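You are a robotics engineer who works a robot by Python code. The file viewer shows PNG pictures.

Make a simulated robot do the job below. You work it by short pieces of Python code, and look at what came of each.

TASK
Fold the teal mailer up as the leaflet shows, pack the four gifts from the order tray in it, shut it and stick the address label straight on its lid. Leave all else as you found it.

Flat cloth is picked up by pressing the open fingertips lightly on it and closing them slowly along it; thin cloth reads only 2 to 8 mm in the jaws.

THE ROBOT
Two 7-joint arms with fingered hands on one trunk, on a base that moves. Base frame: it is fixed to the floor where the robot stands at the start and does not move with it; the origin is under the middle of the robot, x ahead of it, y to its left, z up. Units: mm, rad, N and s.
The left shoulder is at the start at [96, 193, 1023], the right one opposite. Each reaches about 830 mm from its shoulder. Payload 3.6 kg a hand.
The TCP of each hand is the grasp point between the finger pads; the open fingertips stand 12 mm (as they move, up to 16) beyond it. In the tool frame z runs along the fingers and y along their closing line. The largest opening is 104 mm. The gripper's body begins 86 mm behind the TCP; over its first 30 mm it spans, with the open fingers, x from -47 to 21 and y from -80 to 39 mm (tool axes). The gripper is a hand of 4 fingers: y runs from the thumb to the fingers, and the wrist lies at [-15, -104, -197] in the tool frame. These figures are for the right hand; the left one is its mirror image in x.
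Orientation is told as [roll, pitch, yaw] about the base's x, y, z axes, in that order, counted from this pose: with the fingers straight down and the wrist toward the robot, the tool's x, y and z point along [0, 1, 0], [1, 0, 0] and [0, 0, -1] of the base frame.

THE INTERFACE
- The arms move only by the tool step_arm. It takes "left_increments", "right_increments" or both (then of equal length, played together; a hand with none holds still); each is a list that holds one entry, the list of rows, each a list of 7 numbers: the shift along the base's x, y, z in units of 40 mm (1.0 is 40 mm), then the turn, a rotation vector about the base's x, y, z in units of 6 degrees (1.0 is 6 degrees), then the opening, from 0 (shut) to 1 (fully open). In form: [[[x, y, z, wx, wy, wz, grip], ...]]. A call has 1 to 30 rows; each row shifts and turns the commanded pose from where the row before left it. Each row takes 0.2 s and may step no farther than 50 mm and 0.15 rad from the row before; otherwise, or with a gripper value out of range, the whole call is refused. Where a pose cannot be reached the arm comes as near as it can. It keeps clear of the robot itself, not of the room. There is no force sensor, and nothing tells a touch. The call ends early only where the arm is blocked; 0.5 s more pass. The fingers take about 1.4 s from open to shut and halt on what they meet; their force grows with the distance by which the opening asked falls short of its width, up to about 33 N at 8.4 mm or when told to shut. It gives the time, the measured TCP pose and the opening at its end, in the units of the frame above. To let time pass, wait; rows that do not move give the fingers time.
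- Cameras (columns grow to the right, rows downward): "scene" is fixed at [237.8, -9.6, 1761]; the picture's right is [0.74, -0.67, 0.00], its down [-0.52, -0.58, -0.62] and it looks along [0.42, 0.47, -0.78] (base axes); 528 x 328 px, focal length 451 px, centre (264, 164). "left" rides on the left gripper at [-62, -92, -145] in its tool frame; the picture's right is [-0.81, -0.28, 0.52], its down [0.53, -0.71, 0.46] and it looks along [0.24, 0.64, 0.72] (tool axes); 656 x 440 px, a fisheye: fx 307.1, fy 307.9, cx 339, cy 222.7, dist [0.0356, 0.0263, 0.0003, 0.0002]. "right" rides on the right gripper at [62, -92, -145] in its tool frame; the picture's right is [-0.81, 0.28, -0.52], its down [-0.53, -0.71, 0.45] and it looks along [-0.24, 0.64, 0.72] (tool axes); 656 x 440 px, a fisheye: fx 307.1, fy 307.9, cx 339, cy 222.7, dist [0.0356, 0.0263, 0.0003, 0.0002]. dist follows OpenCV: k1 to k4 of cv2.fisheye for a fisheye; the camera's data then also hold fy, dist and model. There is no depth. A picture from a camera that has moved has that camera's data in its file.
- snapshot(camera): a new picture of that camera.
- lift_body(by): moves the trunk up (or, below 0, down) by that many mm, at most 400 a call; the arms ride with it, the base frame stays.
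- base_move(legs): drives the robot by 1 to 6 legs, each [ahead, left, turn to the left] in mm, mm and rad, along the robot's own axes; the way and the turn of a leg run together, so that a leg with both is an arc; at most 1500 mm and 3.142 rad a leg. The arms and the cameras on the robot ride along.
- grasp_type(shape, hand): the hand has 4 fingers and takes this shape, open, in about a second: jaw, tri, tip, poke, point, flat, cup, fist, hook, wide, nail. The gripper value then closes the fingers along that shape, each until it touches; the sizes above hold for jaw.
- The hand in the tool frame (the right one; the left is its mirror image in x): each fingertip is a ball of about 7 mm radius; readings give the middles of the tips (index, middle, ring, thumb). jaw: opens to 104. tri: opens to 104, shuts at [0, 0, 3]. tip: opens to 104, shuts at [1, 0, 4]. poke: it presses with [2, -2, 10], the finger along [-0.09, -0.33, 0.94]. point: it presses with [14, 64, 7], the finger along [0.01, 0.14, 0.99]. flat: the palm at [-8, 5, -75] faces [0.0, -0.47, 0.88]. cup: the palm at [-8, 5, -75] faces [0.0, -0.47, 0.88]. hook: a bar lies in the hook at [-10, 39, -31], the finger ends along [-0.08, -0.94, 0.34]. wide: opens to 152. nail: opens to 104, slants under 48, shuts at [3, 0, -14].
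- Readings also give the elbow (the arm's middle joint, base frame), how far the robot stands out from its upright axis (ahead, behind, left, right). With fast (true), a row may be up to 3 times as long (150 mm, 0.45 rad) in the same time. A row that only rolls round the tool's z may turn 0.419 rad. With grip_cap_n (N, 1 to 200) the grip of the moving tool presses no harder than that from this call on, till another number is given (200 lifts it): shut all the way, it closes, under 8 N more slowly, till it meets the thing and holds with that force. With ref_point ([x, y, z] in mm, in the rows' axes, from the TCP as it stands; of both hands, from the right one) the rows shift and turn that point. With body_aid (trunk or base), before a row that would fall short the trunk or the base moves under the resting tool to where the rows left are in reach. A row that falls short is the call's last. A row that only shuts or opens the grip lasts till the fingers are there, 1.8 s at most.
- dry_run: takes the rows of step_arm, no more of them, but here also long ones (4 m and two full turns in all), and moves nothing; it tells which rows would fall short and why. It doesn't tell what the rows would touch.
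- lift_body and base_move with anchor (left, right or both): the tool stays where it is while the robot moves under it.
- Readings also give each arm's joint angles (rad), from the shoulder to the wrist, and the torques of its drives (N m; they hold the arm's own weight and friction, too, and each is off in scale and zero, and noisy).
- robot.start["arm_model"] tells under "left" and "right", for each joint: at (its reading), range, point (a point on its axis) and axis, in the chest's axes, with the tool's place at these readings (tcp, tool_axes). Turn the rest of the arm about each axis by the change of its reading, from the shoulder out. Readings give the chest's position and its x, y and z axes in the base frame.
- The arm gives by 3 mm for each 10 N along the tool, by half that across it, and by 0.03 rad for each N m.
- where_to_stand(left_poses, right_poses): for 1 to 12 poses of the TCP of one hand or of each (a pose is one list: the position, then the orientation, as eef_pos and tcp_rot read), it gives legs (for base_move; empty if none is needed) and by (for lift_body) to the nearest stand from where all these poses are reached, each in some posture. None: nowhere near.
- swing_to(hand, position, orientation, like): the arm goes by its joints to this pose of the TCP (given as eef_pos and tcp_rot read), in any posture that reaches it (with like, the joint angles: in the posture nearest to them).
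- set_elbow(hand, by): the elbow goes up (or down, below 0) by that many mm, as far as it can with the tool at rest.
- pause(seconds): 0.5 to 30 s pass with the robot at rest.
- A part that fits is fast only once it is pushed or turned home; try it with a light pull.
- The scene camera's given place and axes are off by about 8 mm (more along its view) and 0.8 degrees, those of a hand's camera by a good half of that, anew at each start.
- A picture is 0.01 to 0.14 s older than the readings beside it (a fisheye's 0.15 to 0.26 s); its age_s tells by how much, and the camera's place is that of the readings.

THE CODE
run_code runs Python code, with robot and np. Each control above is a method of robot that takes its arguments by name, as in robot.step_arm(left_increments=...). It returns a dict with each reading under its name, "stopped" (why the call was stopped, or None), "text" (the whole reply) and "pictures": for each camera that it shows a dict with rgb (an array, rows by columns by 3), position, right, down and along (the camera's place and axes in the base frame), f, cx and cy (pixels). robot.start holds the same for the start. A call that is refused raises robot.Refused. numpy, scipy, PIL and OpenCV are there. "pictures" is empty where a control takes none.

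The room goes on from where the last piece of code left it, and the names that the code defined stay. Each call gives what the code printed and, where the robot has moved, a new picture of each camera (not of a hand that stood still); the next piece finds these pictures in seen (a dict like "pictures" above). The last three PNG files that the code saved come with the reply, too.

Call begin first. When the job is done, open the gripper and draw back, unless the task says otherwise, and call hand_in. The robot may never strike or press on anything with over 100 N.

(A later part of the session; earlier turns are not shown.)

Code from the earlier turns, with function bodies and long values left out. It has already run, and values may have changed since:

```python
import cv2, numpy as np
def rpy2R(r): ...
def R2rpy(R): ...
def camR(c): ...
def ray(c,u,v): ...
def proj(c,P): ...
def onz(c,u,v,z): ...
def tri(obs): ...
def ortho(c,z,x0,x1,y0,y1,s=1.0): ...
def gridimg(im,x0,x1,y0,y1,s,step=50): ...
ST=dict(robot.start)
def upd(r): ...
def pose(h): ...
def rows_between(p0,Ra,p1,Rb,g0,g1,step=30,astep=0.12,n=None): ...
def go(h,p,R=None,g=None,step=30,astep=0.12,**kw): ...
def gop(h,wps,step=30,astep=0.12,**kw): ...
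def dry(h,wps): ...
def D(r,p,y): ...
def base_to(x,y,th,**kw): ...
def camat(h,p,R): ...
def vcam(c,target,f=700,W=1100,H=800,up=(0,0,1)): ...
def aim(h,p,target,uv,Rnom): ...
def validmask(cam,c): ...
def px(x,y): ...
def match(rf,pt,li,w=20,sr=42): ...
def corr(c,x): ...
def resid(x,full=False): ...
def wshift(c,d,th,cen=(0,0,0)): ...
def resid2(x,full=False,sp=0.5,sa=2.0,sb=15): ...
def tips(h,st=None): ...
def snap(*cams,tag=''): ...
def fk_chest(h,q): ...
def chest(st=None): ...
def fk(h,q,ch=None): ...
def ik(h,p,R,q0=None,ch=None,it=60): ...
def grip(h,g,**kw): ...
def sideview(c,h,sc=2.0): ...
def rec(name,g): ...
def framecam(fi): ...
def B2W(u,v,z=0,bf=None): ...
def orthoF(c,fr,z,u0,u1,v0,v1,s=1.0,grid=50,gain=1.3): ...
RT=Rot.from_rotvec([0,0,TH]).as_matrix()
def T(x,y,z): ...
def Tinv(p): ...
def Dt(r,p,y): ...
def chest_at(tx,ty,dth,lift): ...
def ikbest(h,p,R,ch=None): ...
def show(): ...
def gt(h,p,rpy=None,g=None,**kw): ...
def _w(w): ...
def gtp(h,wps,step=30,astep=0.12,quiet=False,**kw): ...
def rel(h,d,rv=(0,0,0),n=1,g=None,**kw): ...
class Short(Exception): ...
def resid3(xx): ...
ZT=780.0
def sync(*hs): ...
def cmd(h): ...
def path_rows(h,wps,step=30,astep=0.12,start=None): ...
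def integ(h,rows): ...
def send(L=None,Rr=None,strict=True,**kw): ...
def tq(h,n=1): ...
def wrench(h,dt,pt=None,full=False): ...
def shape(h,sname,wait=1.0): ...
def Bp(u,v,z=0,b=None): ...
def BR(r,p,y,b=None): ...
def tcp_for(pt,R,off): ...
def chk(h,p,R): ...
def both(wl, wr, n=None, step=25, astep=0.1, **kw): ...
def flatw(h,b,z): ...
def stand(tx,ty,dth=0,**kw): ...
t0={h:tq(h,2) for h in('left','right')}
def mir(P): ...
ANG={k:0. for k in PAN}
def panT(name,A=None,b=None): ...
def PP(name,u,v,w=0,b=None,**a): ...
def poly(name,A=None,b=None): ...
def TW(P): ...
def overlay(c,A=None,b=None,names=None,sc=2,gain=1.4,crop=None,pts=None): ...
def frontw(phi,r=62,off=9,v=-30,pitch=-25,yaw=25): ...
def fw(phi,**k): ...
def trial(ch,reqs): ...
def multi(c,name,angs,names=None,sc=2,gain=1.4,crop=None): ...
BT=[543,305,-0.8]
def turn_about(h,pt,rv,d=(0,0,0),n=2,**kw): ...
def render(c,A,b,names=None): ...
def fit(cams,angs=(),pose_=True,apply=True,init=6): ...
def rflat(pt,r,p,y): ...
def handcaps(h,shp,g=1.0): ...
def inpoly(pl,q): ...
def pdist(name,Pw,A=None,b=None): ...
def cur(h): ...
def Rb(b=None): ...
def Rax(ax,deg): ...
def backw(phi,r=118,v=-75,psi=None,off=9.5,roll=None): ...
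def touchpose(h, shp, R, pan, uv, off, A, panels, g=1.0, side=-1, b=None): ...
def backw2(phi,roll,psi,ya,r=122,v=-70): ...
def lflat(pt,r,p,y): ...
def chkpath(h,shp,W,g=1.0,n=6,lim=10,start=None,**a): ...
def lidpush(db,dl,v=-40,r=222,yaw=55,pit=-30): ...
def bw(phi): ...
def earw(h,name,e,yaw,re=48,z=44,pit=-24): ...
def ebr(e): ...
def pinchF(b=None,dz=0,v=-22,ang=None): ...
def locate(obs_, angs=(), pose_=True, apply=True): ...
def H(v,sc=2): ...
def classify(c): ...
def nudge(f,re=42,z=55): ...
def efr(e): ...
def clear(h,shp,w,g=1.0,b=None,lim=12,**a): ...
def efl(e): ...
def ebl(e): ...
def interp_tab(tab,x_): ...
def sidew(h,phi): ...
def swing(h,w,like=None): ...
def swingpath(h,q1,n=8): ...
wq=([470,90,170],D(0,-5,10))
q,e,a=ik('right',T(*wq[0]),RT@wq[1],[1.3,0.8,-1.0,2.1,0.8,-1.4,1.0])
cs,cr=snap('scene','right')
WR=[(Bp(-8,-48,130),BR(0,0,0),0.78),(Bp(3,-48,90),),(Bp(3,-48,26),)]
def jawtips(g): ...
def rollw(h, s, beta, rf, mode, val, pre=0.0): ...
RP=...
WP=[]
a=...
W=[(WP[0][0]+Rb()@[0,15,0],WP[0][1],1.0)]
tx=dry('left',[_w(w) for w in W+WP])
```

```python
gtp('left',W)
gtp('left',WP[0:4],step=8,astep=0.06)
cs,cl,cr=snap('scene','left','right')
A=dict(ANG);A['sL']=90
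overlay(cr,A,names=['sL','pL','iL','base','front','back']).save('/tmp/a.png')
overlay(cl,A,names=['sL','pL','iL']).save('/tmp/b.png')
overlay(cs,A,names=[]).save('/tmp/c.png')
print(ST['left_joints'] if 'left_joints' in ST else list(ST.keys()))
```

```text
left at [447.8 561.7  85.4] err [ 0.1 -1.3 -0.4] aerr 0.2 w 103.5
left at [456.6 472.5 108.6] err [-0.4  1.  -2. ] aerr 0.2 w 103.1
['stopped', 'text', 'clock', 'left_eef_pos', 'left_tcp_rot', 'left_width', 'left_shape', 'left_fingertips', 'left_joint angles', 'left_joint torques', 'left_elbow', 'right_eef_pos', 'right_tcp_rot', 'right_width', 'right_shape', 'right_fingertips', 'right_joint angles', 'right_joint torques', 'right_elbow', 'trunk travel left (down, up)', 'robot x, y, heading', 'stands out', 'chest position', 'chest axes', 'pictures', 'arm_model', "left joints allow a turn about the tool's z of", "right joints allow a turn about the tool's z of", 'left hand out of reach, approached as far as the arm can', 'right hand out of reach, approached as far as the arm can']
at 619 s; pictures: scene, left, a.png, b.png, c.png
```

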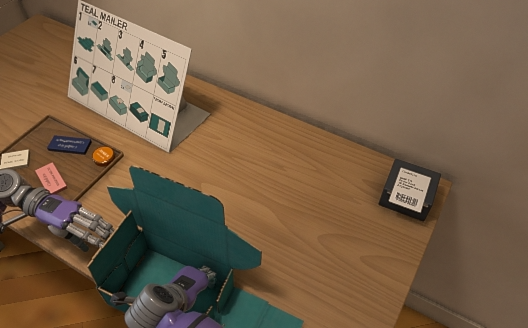

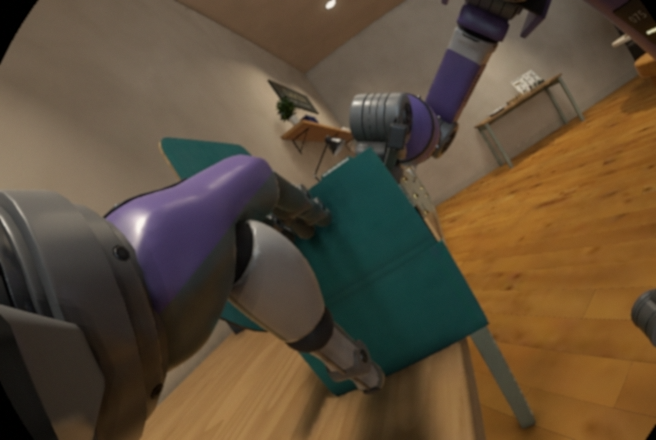

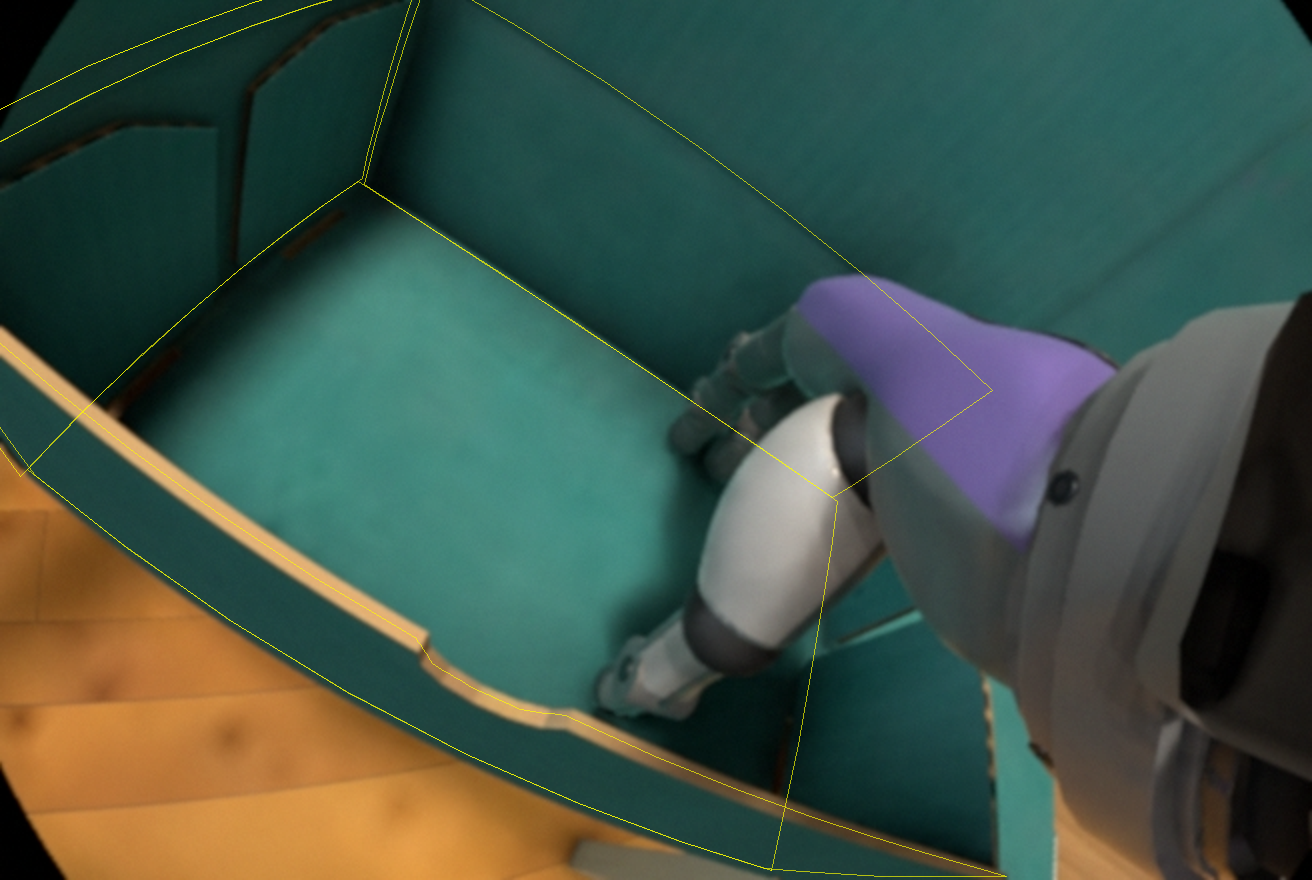

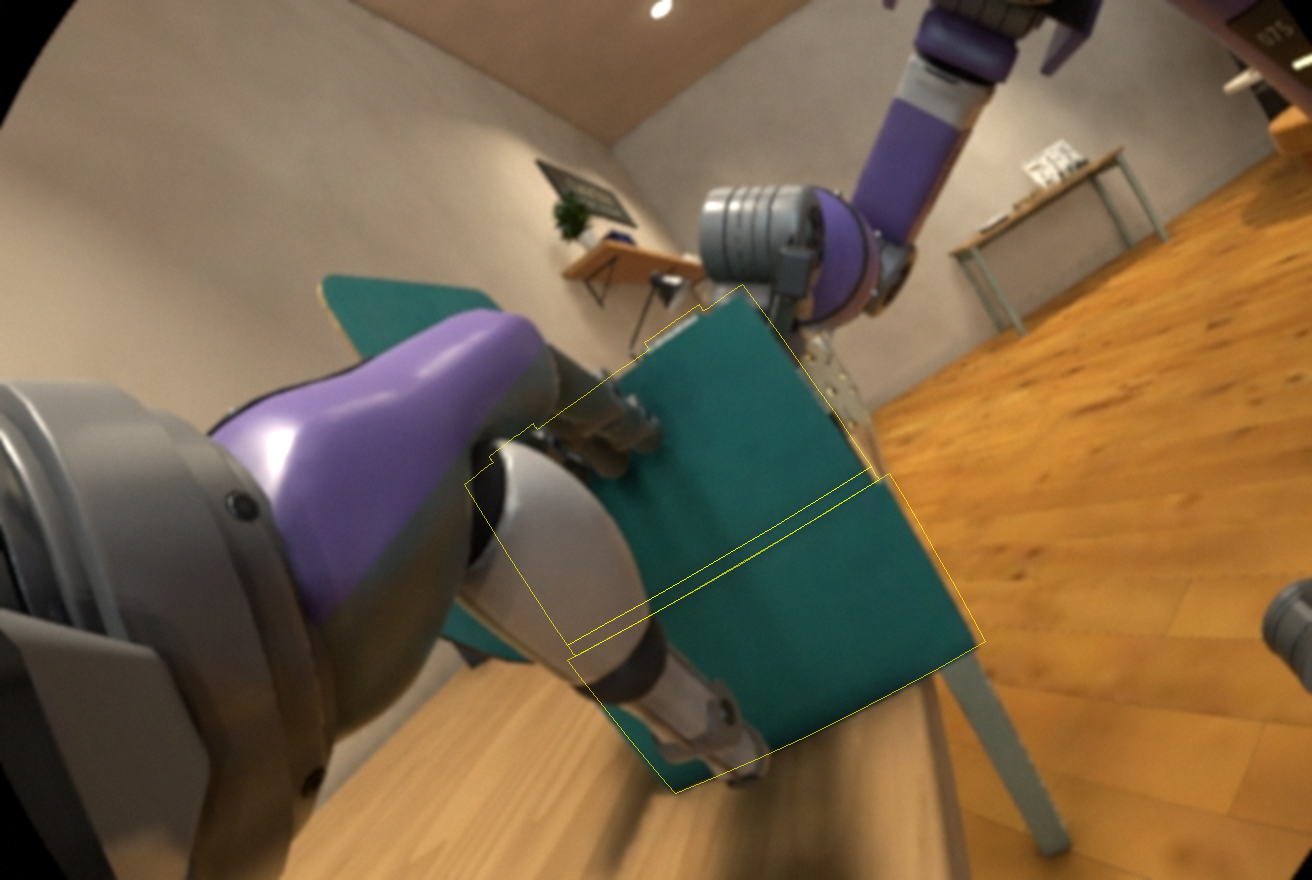

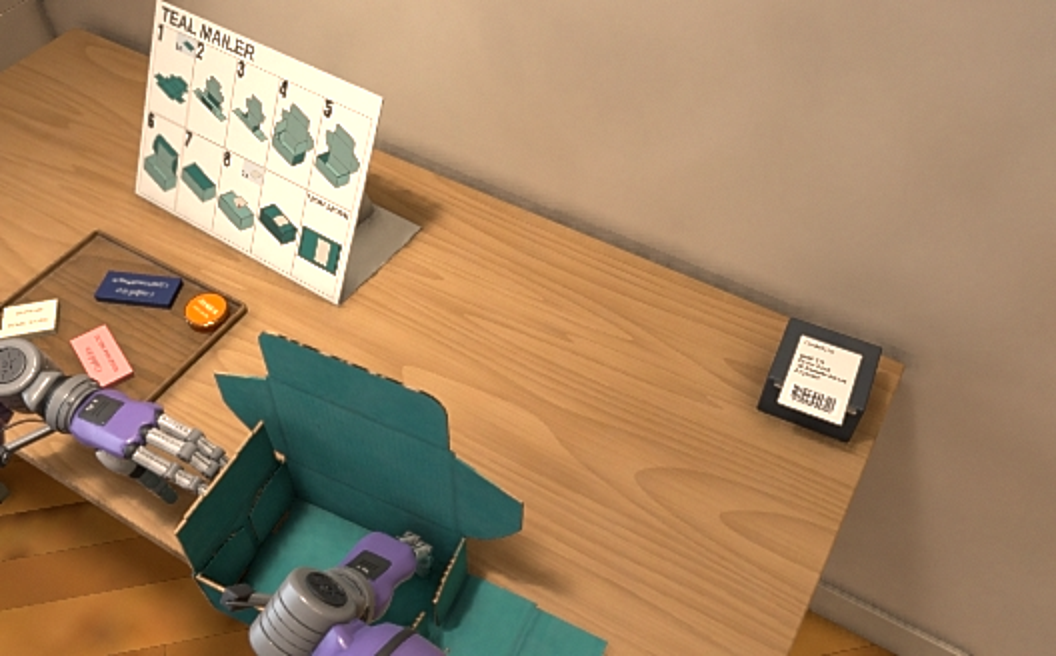

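```python
ANG['sL']=90
gtp('left',WP[4:8],step=6,astep=0.06)
cs,cl,cr=snap('scene','left','right')
A=dict(ANG);A.update(pL=37,iL=38)
overlay(cr,A,names=['sL','pL','iL','base','front','back']).save('/tmp/a.png')
overlay(cl,A,names=['sL','pL','iL']).save('/tmp/b.png')
overlay(cs,A,names=[],sc=3,crop=(40,140,320,328)).save('/tmp/c.png')
print(ST['left_joint angles'],cur('right')[0])
```

```text
left at [465.1 412.5  90. ] err [2.1 0.5 1.1] aerr 0.4 w 92.9
[1.059, 0.935, -0.485, 1.874, 2.059, -1.08, -1.07] [491.8 260.6  14.2]
at 622 s; pictures: scene, left, a.png, b.png, c.png
```

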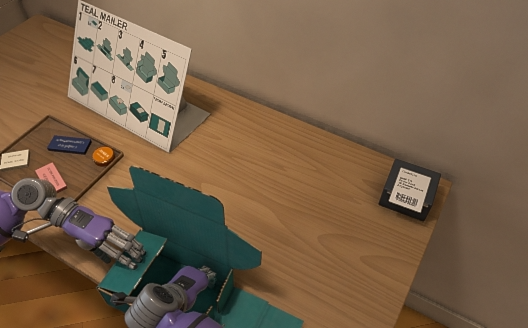

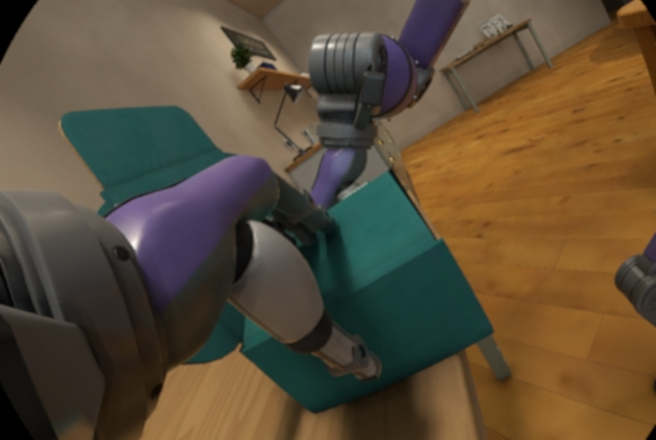

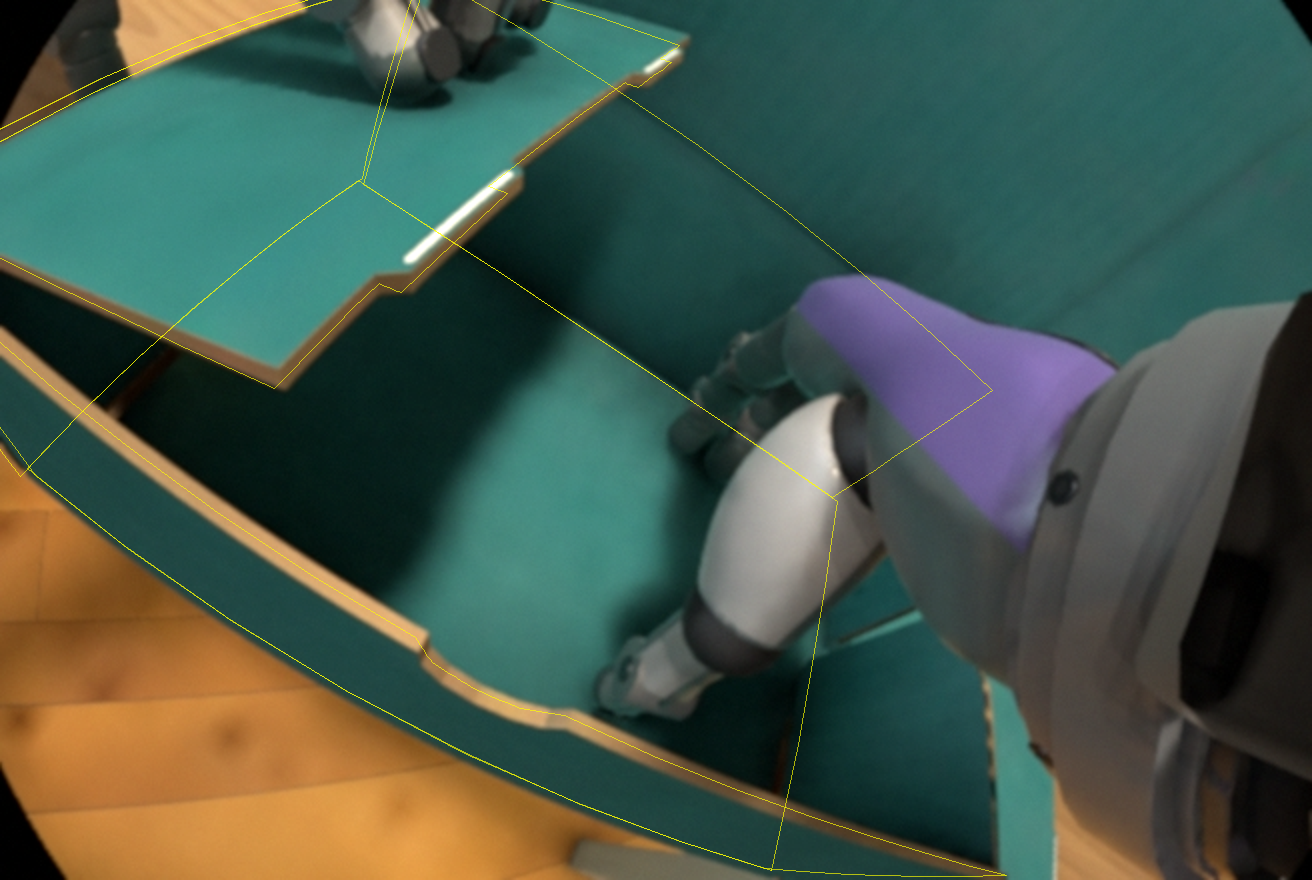

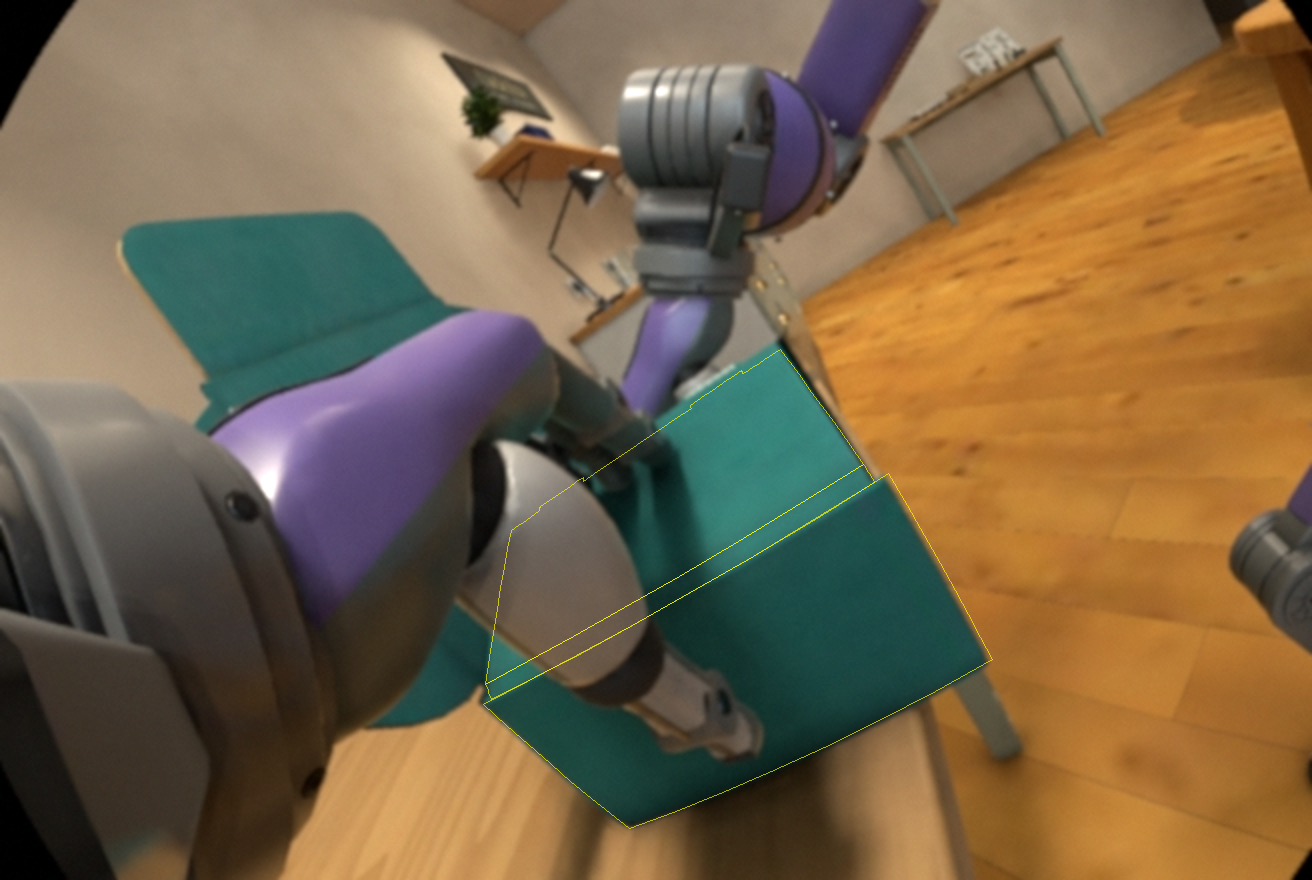

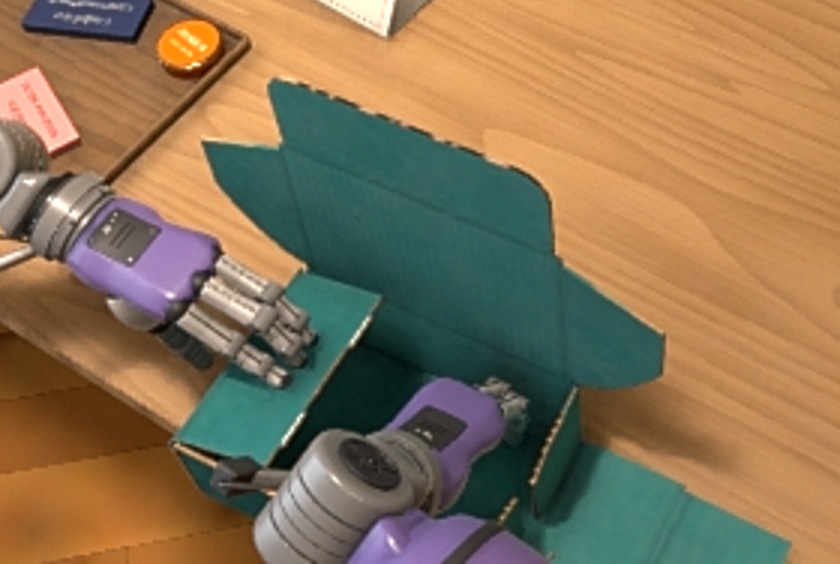

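```python
gtp('left',WP[8:11],step=5,astep=0.05)
cs,cl,cr=snap('scene','left','right')
A=dict(ANG);A.update(pL=60,iL=60)
overlay(cr,A,names=['sL','pL','iL','base','front','back']).save('/tmp/a.png')
overlay(cl,A,names=['sL','pL','iL']).save('/tmp/b.png')
overlay(cs,A,names=[],sc=3,crop=(40,140,320,328)).save('/tmp/c.png')
print(ST['left_joint angles'],cur('right')[0])
```

```text
left at [465.1 399.2  60.9] err [0.7 0.5 1.8] aerr 0.2 w 59.6
[1.229, 0.915, -0.681, 1.92, 1.791, -1.105, -0.84] [491.9 260.3  14.2]
at 625 s; pictures: scene, left, a.png, b.png, c.png
```

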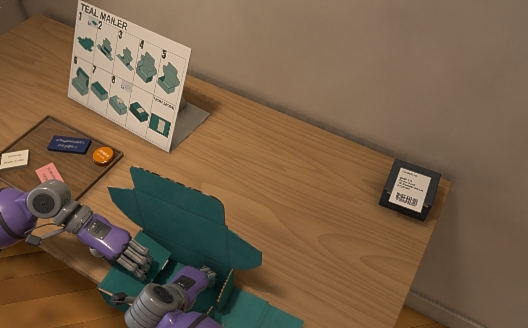

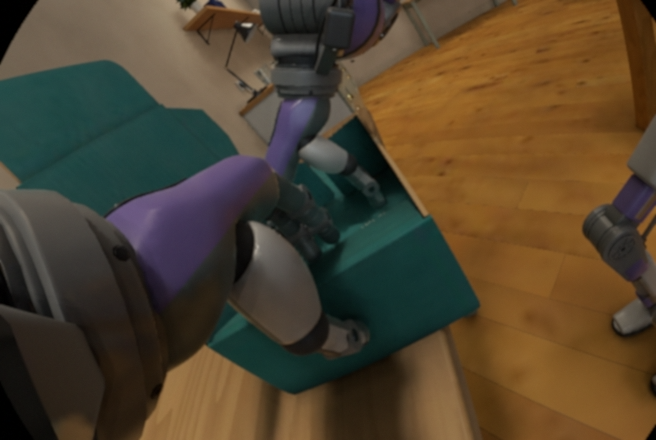

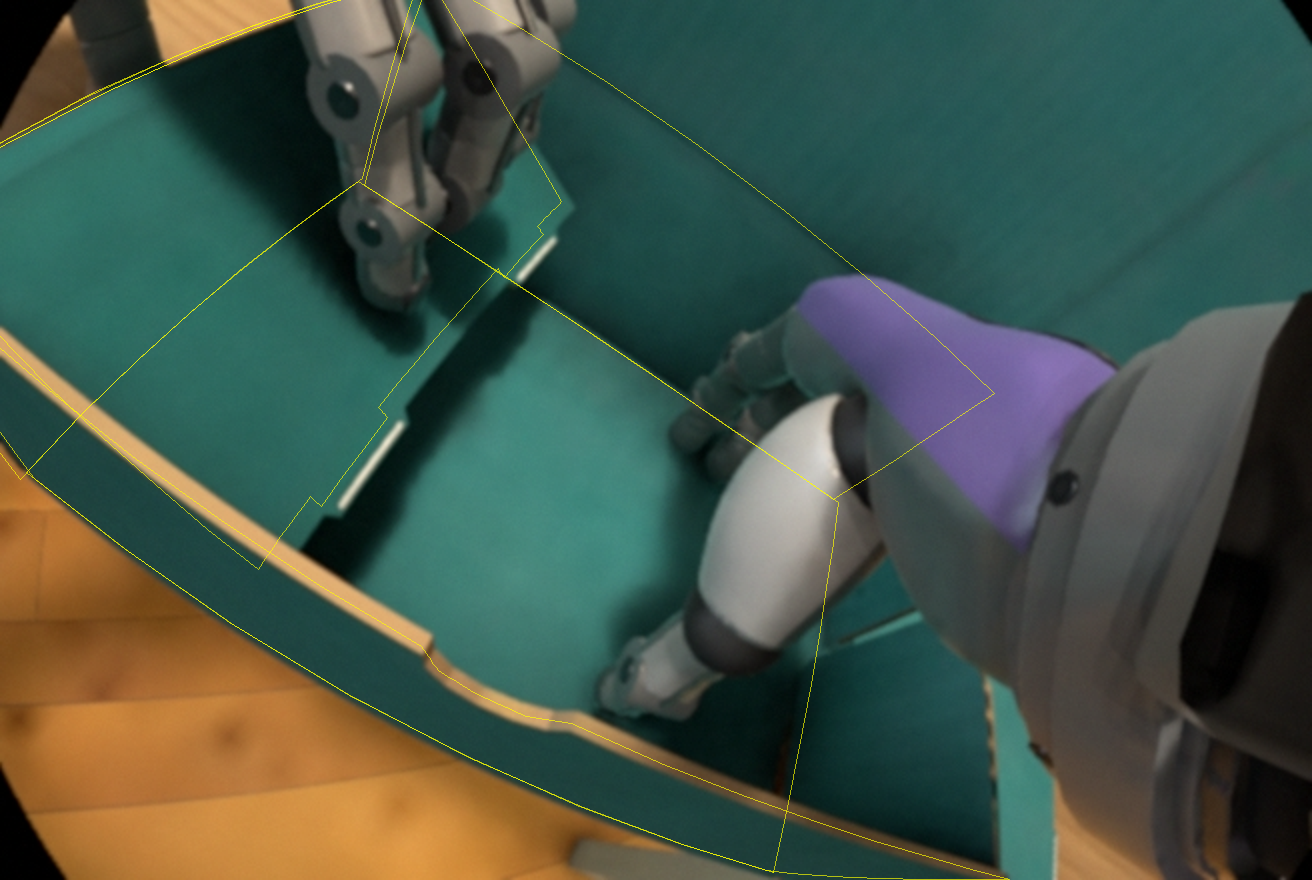

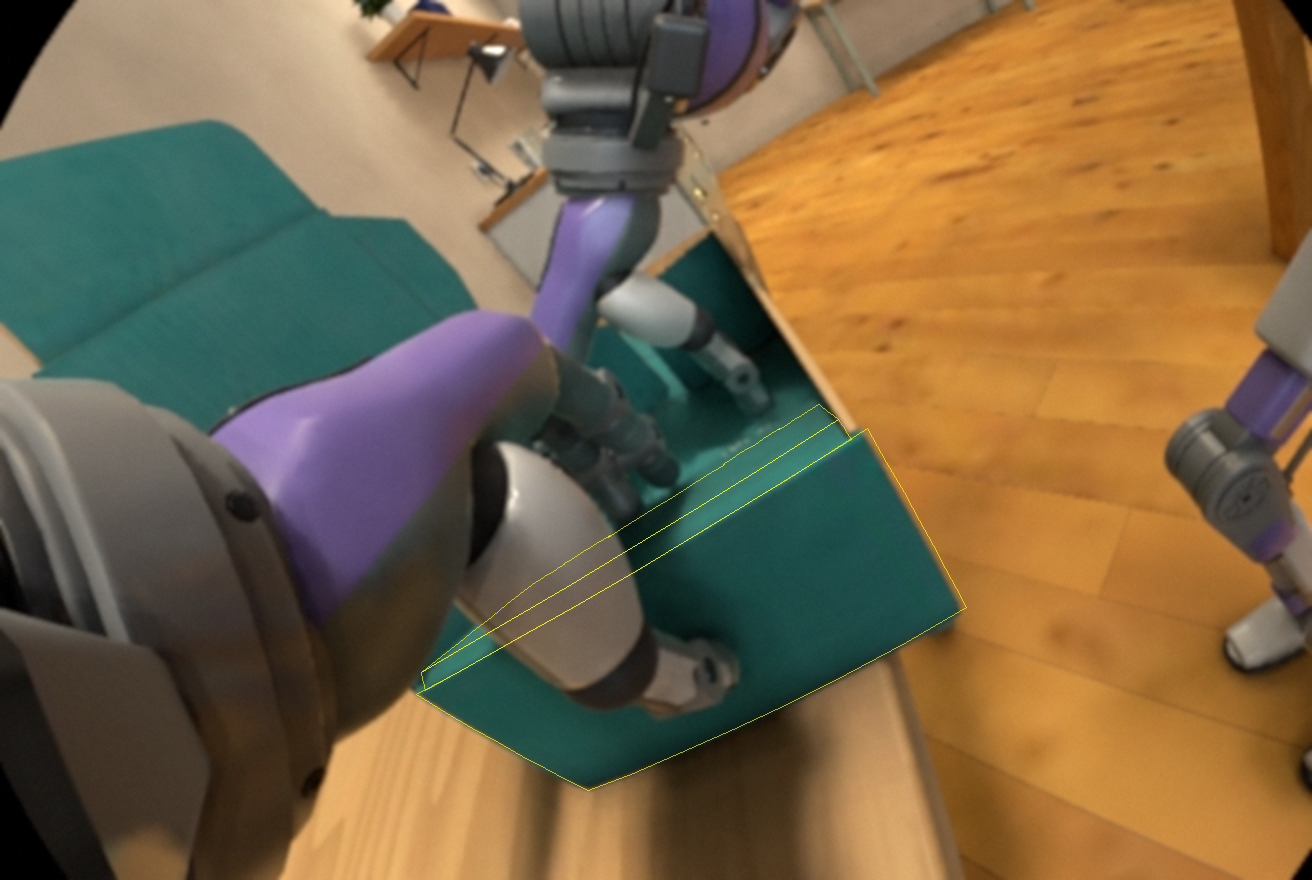

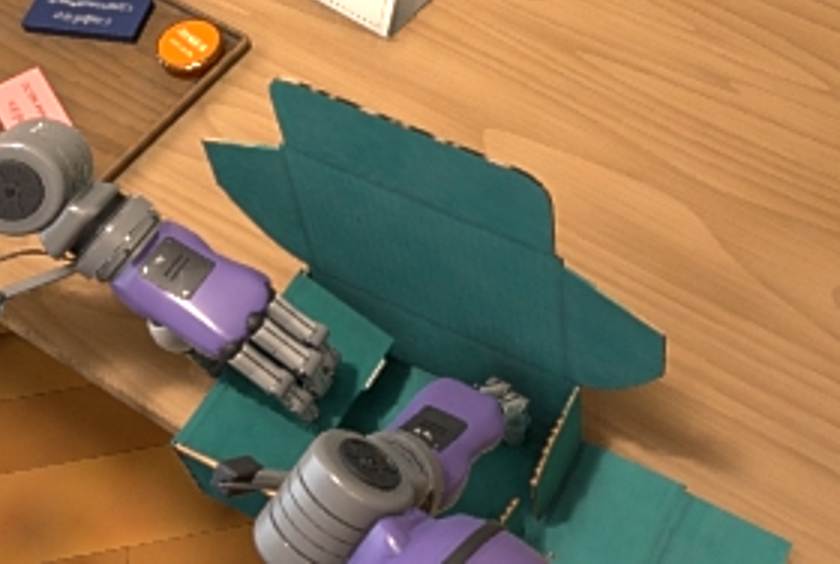

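```python
gtp('left',WP[11:14],step=4,astep=0.04)
cs,cl,cr=snap('scene','left','right')
A=dict(ANG);A.update(pL=90,iL=75)
overlay(cr,A,names=['sL','pL','iL','base','front','back'],gain=2).save('/tmp/a.png')
overlay(cl,A,names=['sL','pL','iL']).save('/tmp/b.png')
overlay(cs,A,names=[],sc=3,crop=(40,140,320,328)).save('/tmp/c.png')
print(ST['left_joint angles'],cur('right')[0], Tinv(tips('left')))
```

```text
left at [465.4 411.6  38. ] err [ 2.4 -1.1  1.5] aerr 0.3 w 42.7
[1.375, 0.867, -0.822, 1.937, 1.557, -1.278, -0.644] [491.9 260.3  14.2] [[463.8 373.4  34.8]
 [479.2 385.4  35.6]
 [494.5 384.6  38.2]
 [462.7 430.5  35.1]]
at 627 s; pictures: scene, left, a.png, b.png, c.png
```

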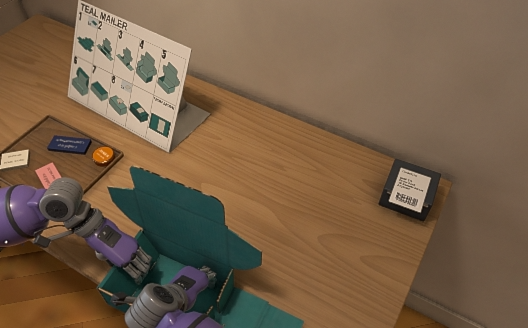

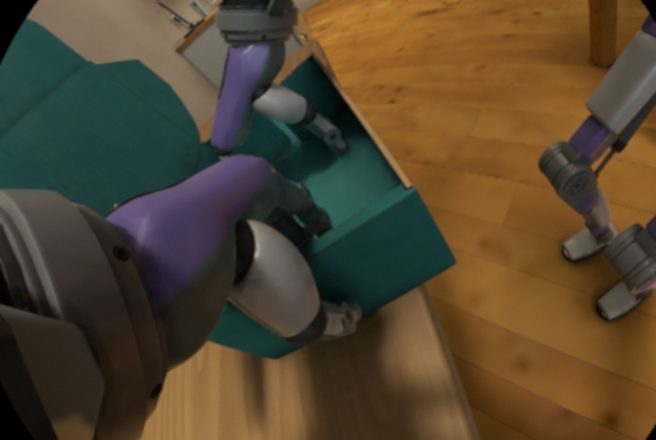

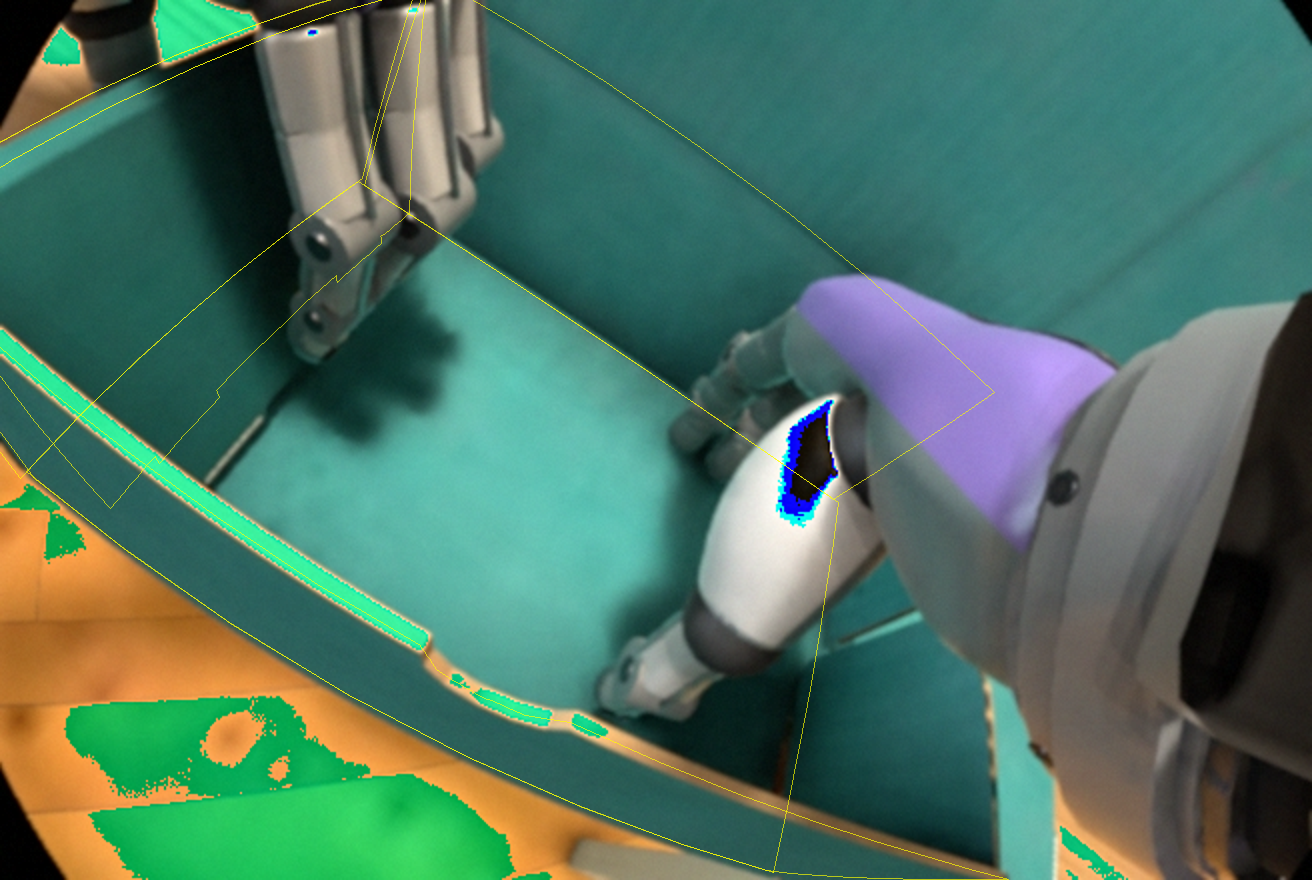

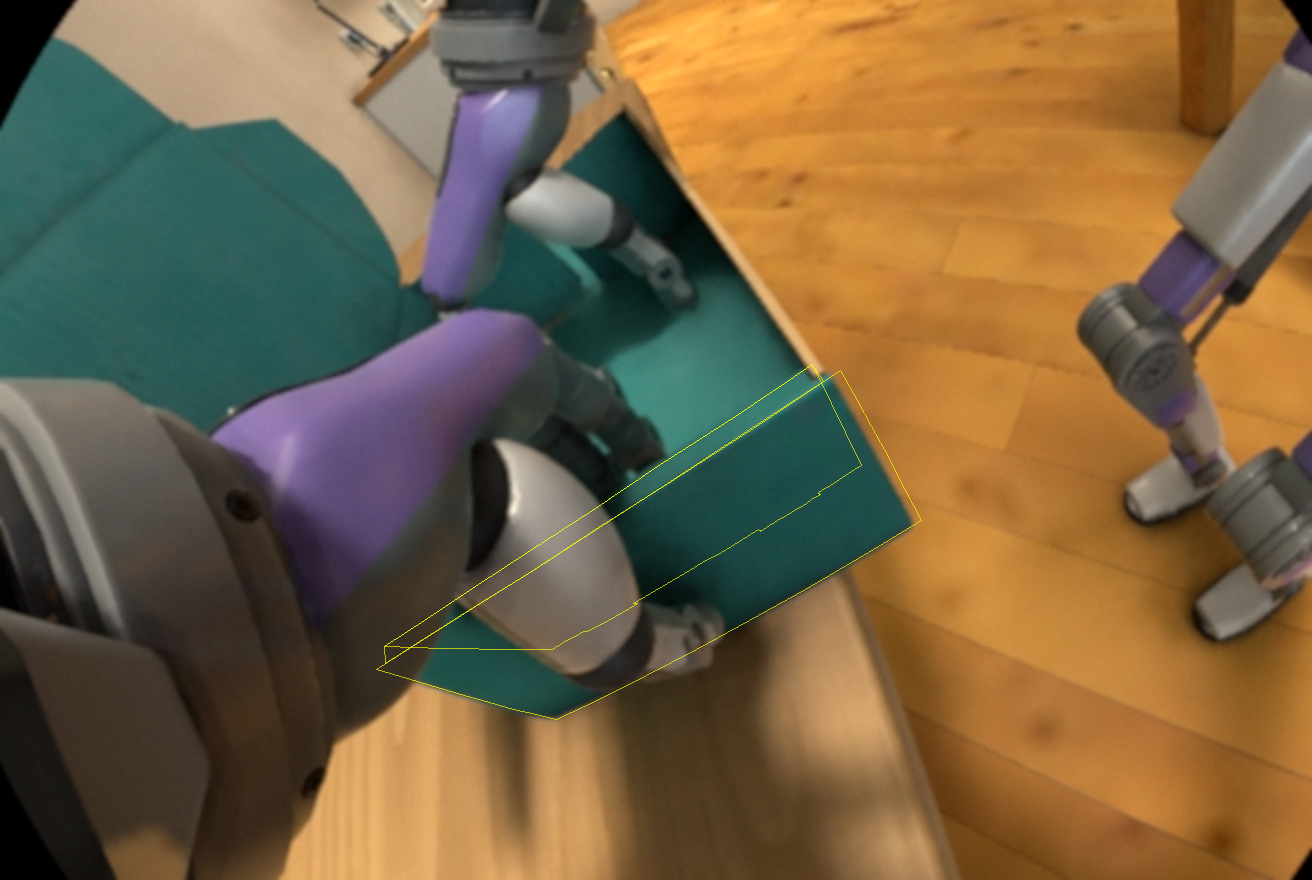

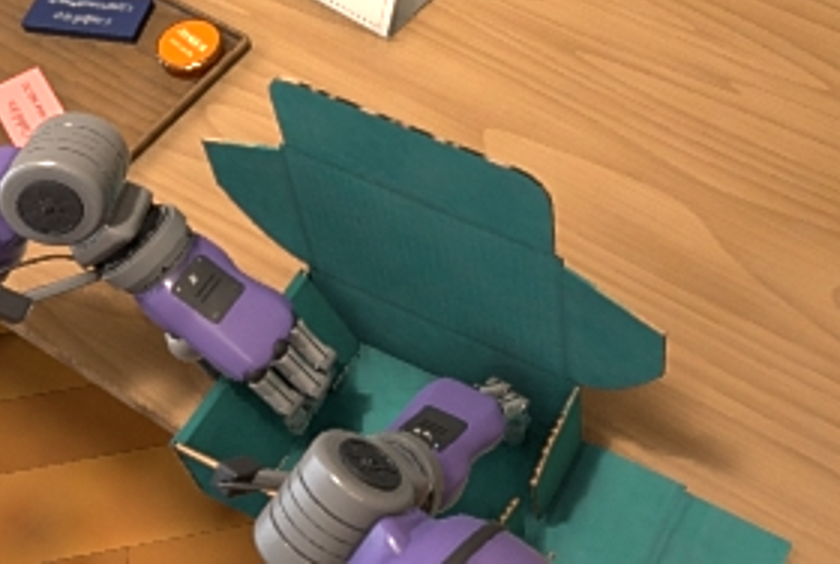

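```python
upd(robot.pause(seconds=1.0))
cr=snap('right')
print(ST['left_width'], Tinv(tips('left')))
Rbx=Rb()
def toB(P,b=None):
    b=BT if b is None else b
    return (np.asarray(P)-np.array([b[0],b[1],0]))@Rb(b)
print(toB(Tinv(tips('left'))))
A=dict(ANG);A.update(pL=90,sL=90)
old=dict(ANG); ANG.update(A)
multi(cr,'iL',[60,70,80,90],gain=1.6,sc=3,crop=(0,0,330,300)).save('/tmp/a.png')
ANG.update(old)
```

```text
28.2 [[462.  386.   33.6]
 [479.5 392.8  33.7]
 [494.4 394.   37.7]
 [464.2 429.3  34.2]]
[[-11.6  81.7  33.6]
 [  6.4  86.7  33.7]
 [ 21.4  86.5  37.7]
 [ -5.1 124.6  34.2]]
at 629 s; pictures: scene, left, a.png
```

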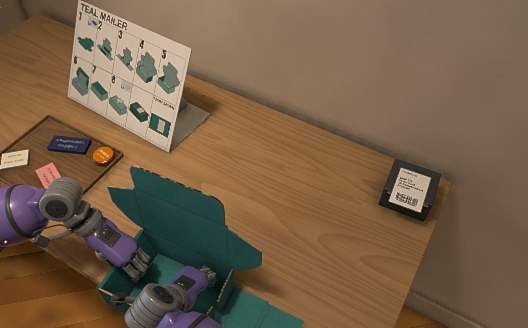

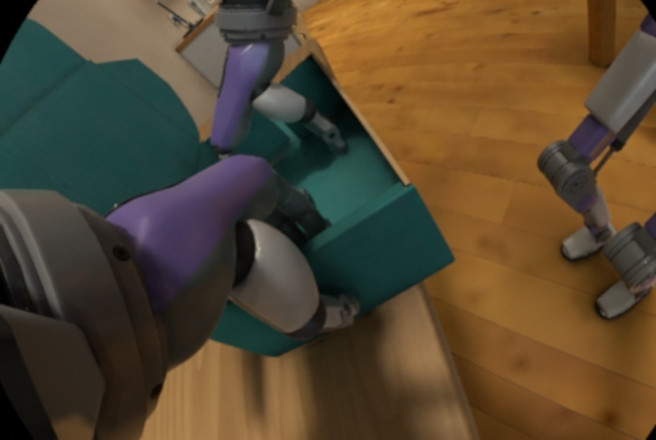

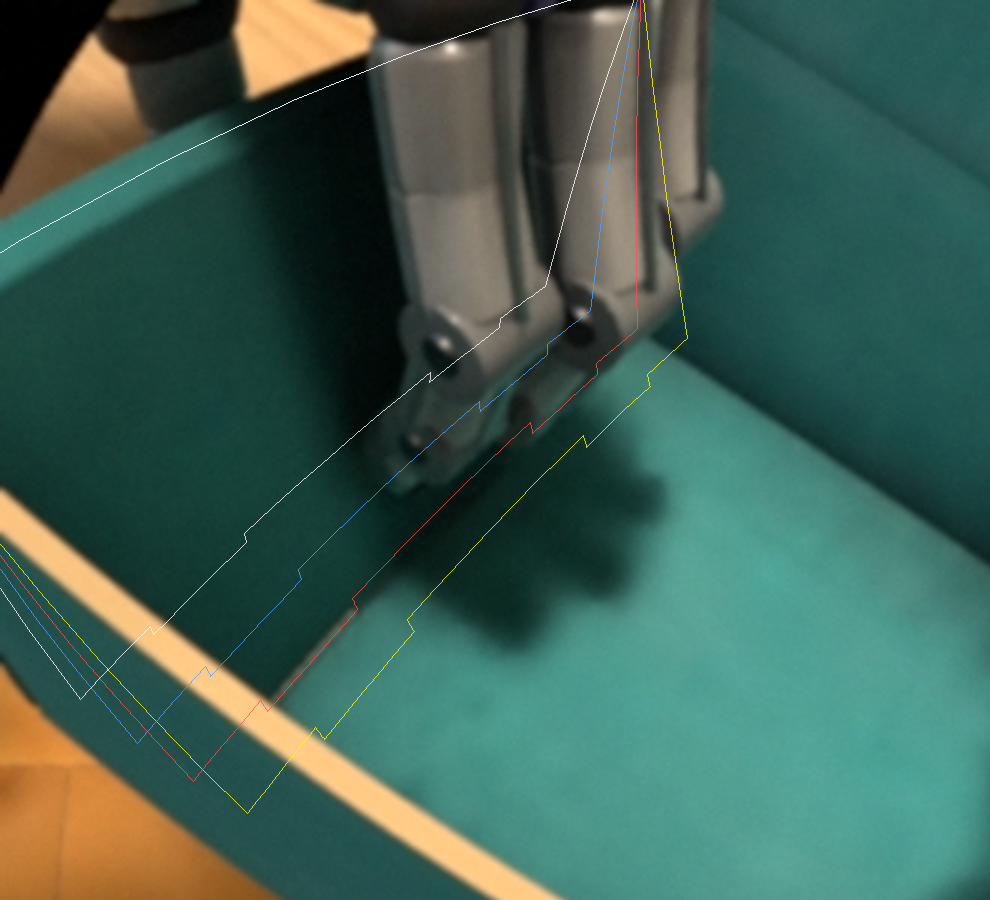

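```python
gtp('left',WP[14:15],step=3,astep=0.03,grip_cap_n=20)
upd(robot.pause(seconds=1.5))
cr,cl=snap('right','left')
print(ST['left_width'],toB(Tinv(tips('left'))))
old=dict(ANG); ANG.update(pL=90,sL=90)
multi(cr,'iL',[80,90],gain=2.0,sc=3,crop=(0,0,330,300)).save('/tmp/a.png')
overlay(cr,names=[],gain=2.5,sc=3,crop=(0,0,330,300)).save('/tmp/b.png')
ANG.update(old)
```

```text
left at [463.4 415.8  38.3] err [ 1.1 -3.6  5.3] aerr 0.8 w 24.6
24.6 [[-13.3  87.9  35.9]
 [  3.1  88.7  34.6]
 [ 20.7  89.1  37.9]
 [ -7.4 122.5  36.5]]
at 632 s; pictures: scene, left, a.png, b.png
```

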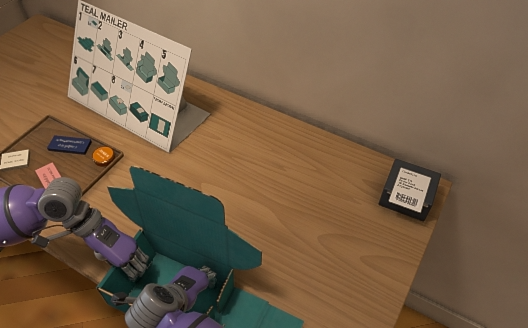

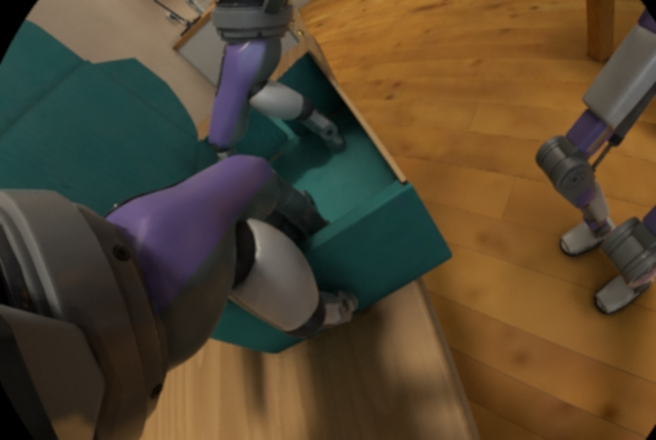

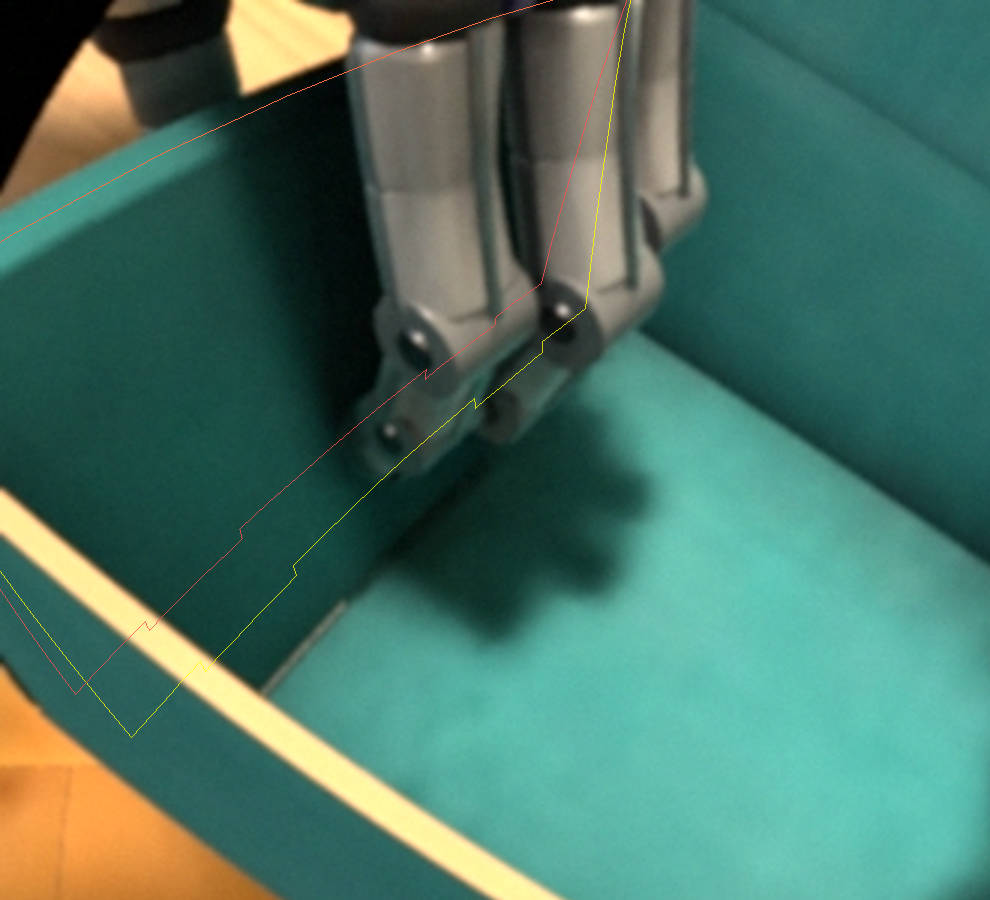

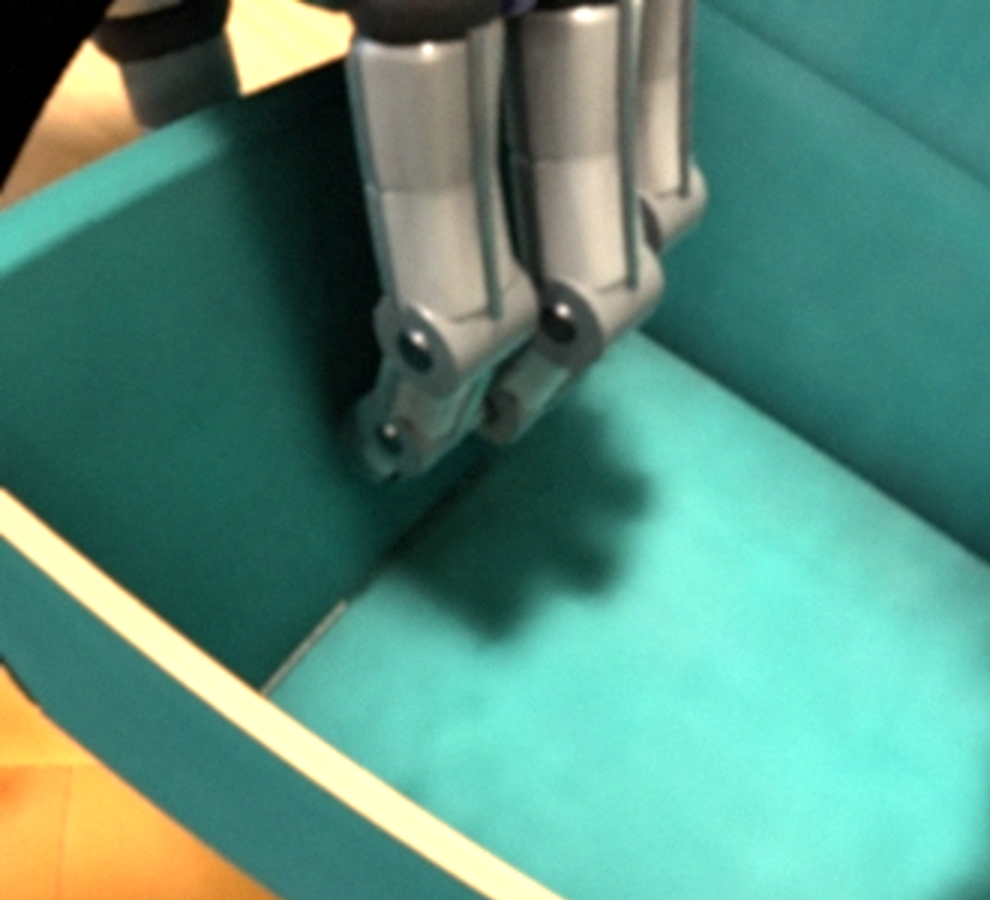

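```python
for px in [(268,692),(345,603)]:
    q=np.array(px)/3-0.5
    for z in (3,5,7):
        print(px,z,toB(Tinv(onz(cr,q[0],q[1],ZT+z))) )
```

```text
(268, 692) 3 [-49.8  84.7   3. ]
(268, 692) 5 [-50.3  83.8   5. ]
(268, 692) 7 [-50.9  82.9   7. ]
(345, 603) 3 [-27.6  85.2   3. ]
(345, 603) 5 [-28.4  84.3   5. ]
(345, 603) 7 [-29.3  83.4   7. ]
at 632 s; pictures: none, as the robot has not moved
```

```python
for k in range(3):
    p,R=cmd('left')[:2]
    gt('left',p+np.array([0,0,4]),R,step=2)
    upd(robot.pause(seconds=0.7))
    print(ST['left_width'],toB(Tinv(tips('left'))).round(1).tolist(), cur('right')[0])
cr,cl=snap('right','left')
overlay(cr,names=[],gain=2.5,sc=3,crop=(0,0,330,300)).save('/tmp/b.png')
```

```text
left at [463.2 416.1  38.7] err [ 0.9 -3.4  1.7] aerr 0.8 w 24.7
24.3 [[-13.5, 88.3, 36.2], [3.3, 90.2, 34.5], [20.5, 89.6, 38.3], [-7.6, 123.0, 37.0]] [492.9 260.7  13.1]
left at [462.2 418.1  38.5] err [-0.1 -1.3 -2.5] aerr 0.5 w 23.6
21.8 [[-13.8, 93.3, 35.8], [2.0, 93.0, 34.3], [18.9, 93.5, 37.8], [-8.8, 124.8, 36.2]] [492.9 261.   13.7]
left at [463.1 419.   40.6] err [ 0.8 -0.4 -4.4] aerr 0.4 w 21.3
17.8 [[-12.2, 97.0, 41.9], [5.2, 98.0, 39.0], [20.2, 96.7, 42.5], [-7.0, 123.7, 40.3]] [491.5 261.1  15.5]
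at 636 s; pictures: scene, left, b.png
```

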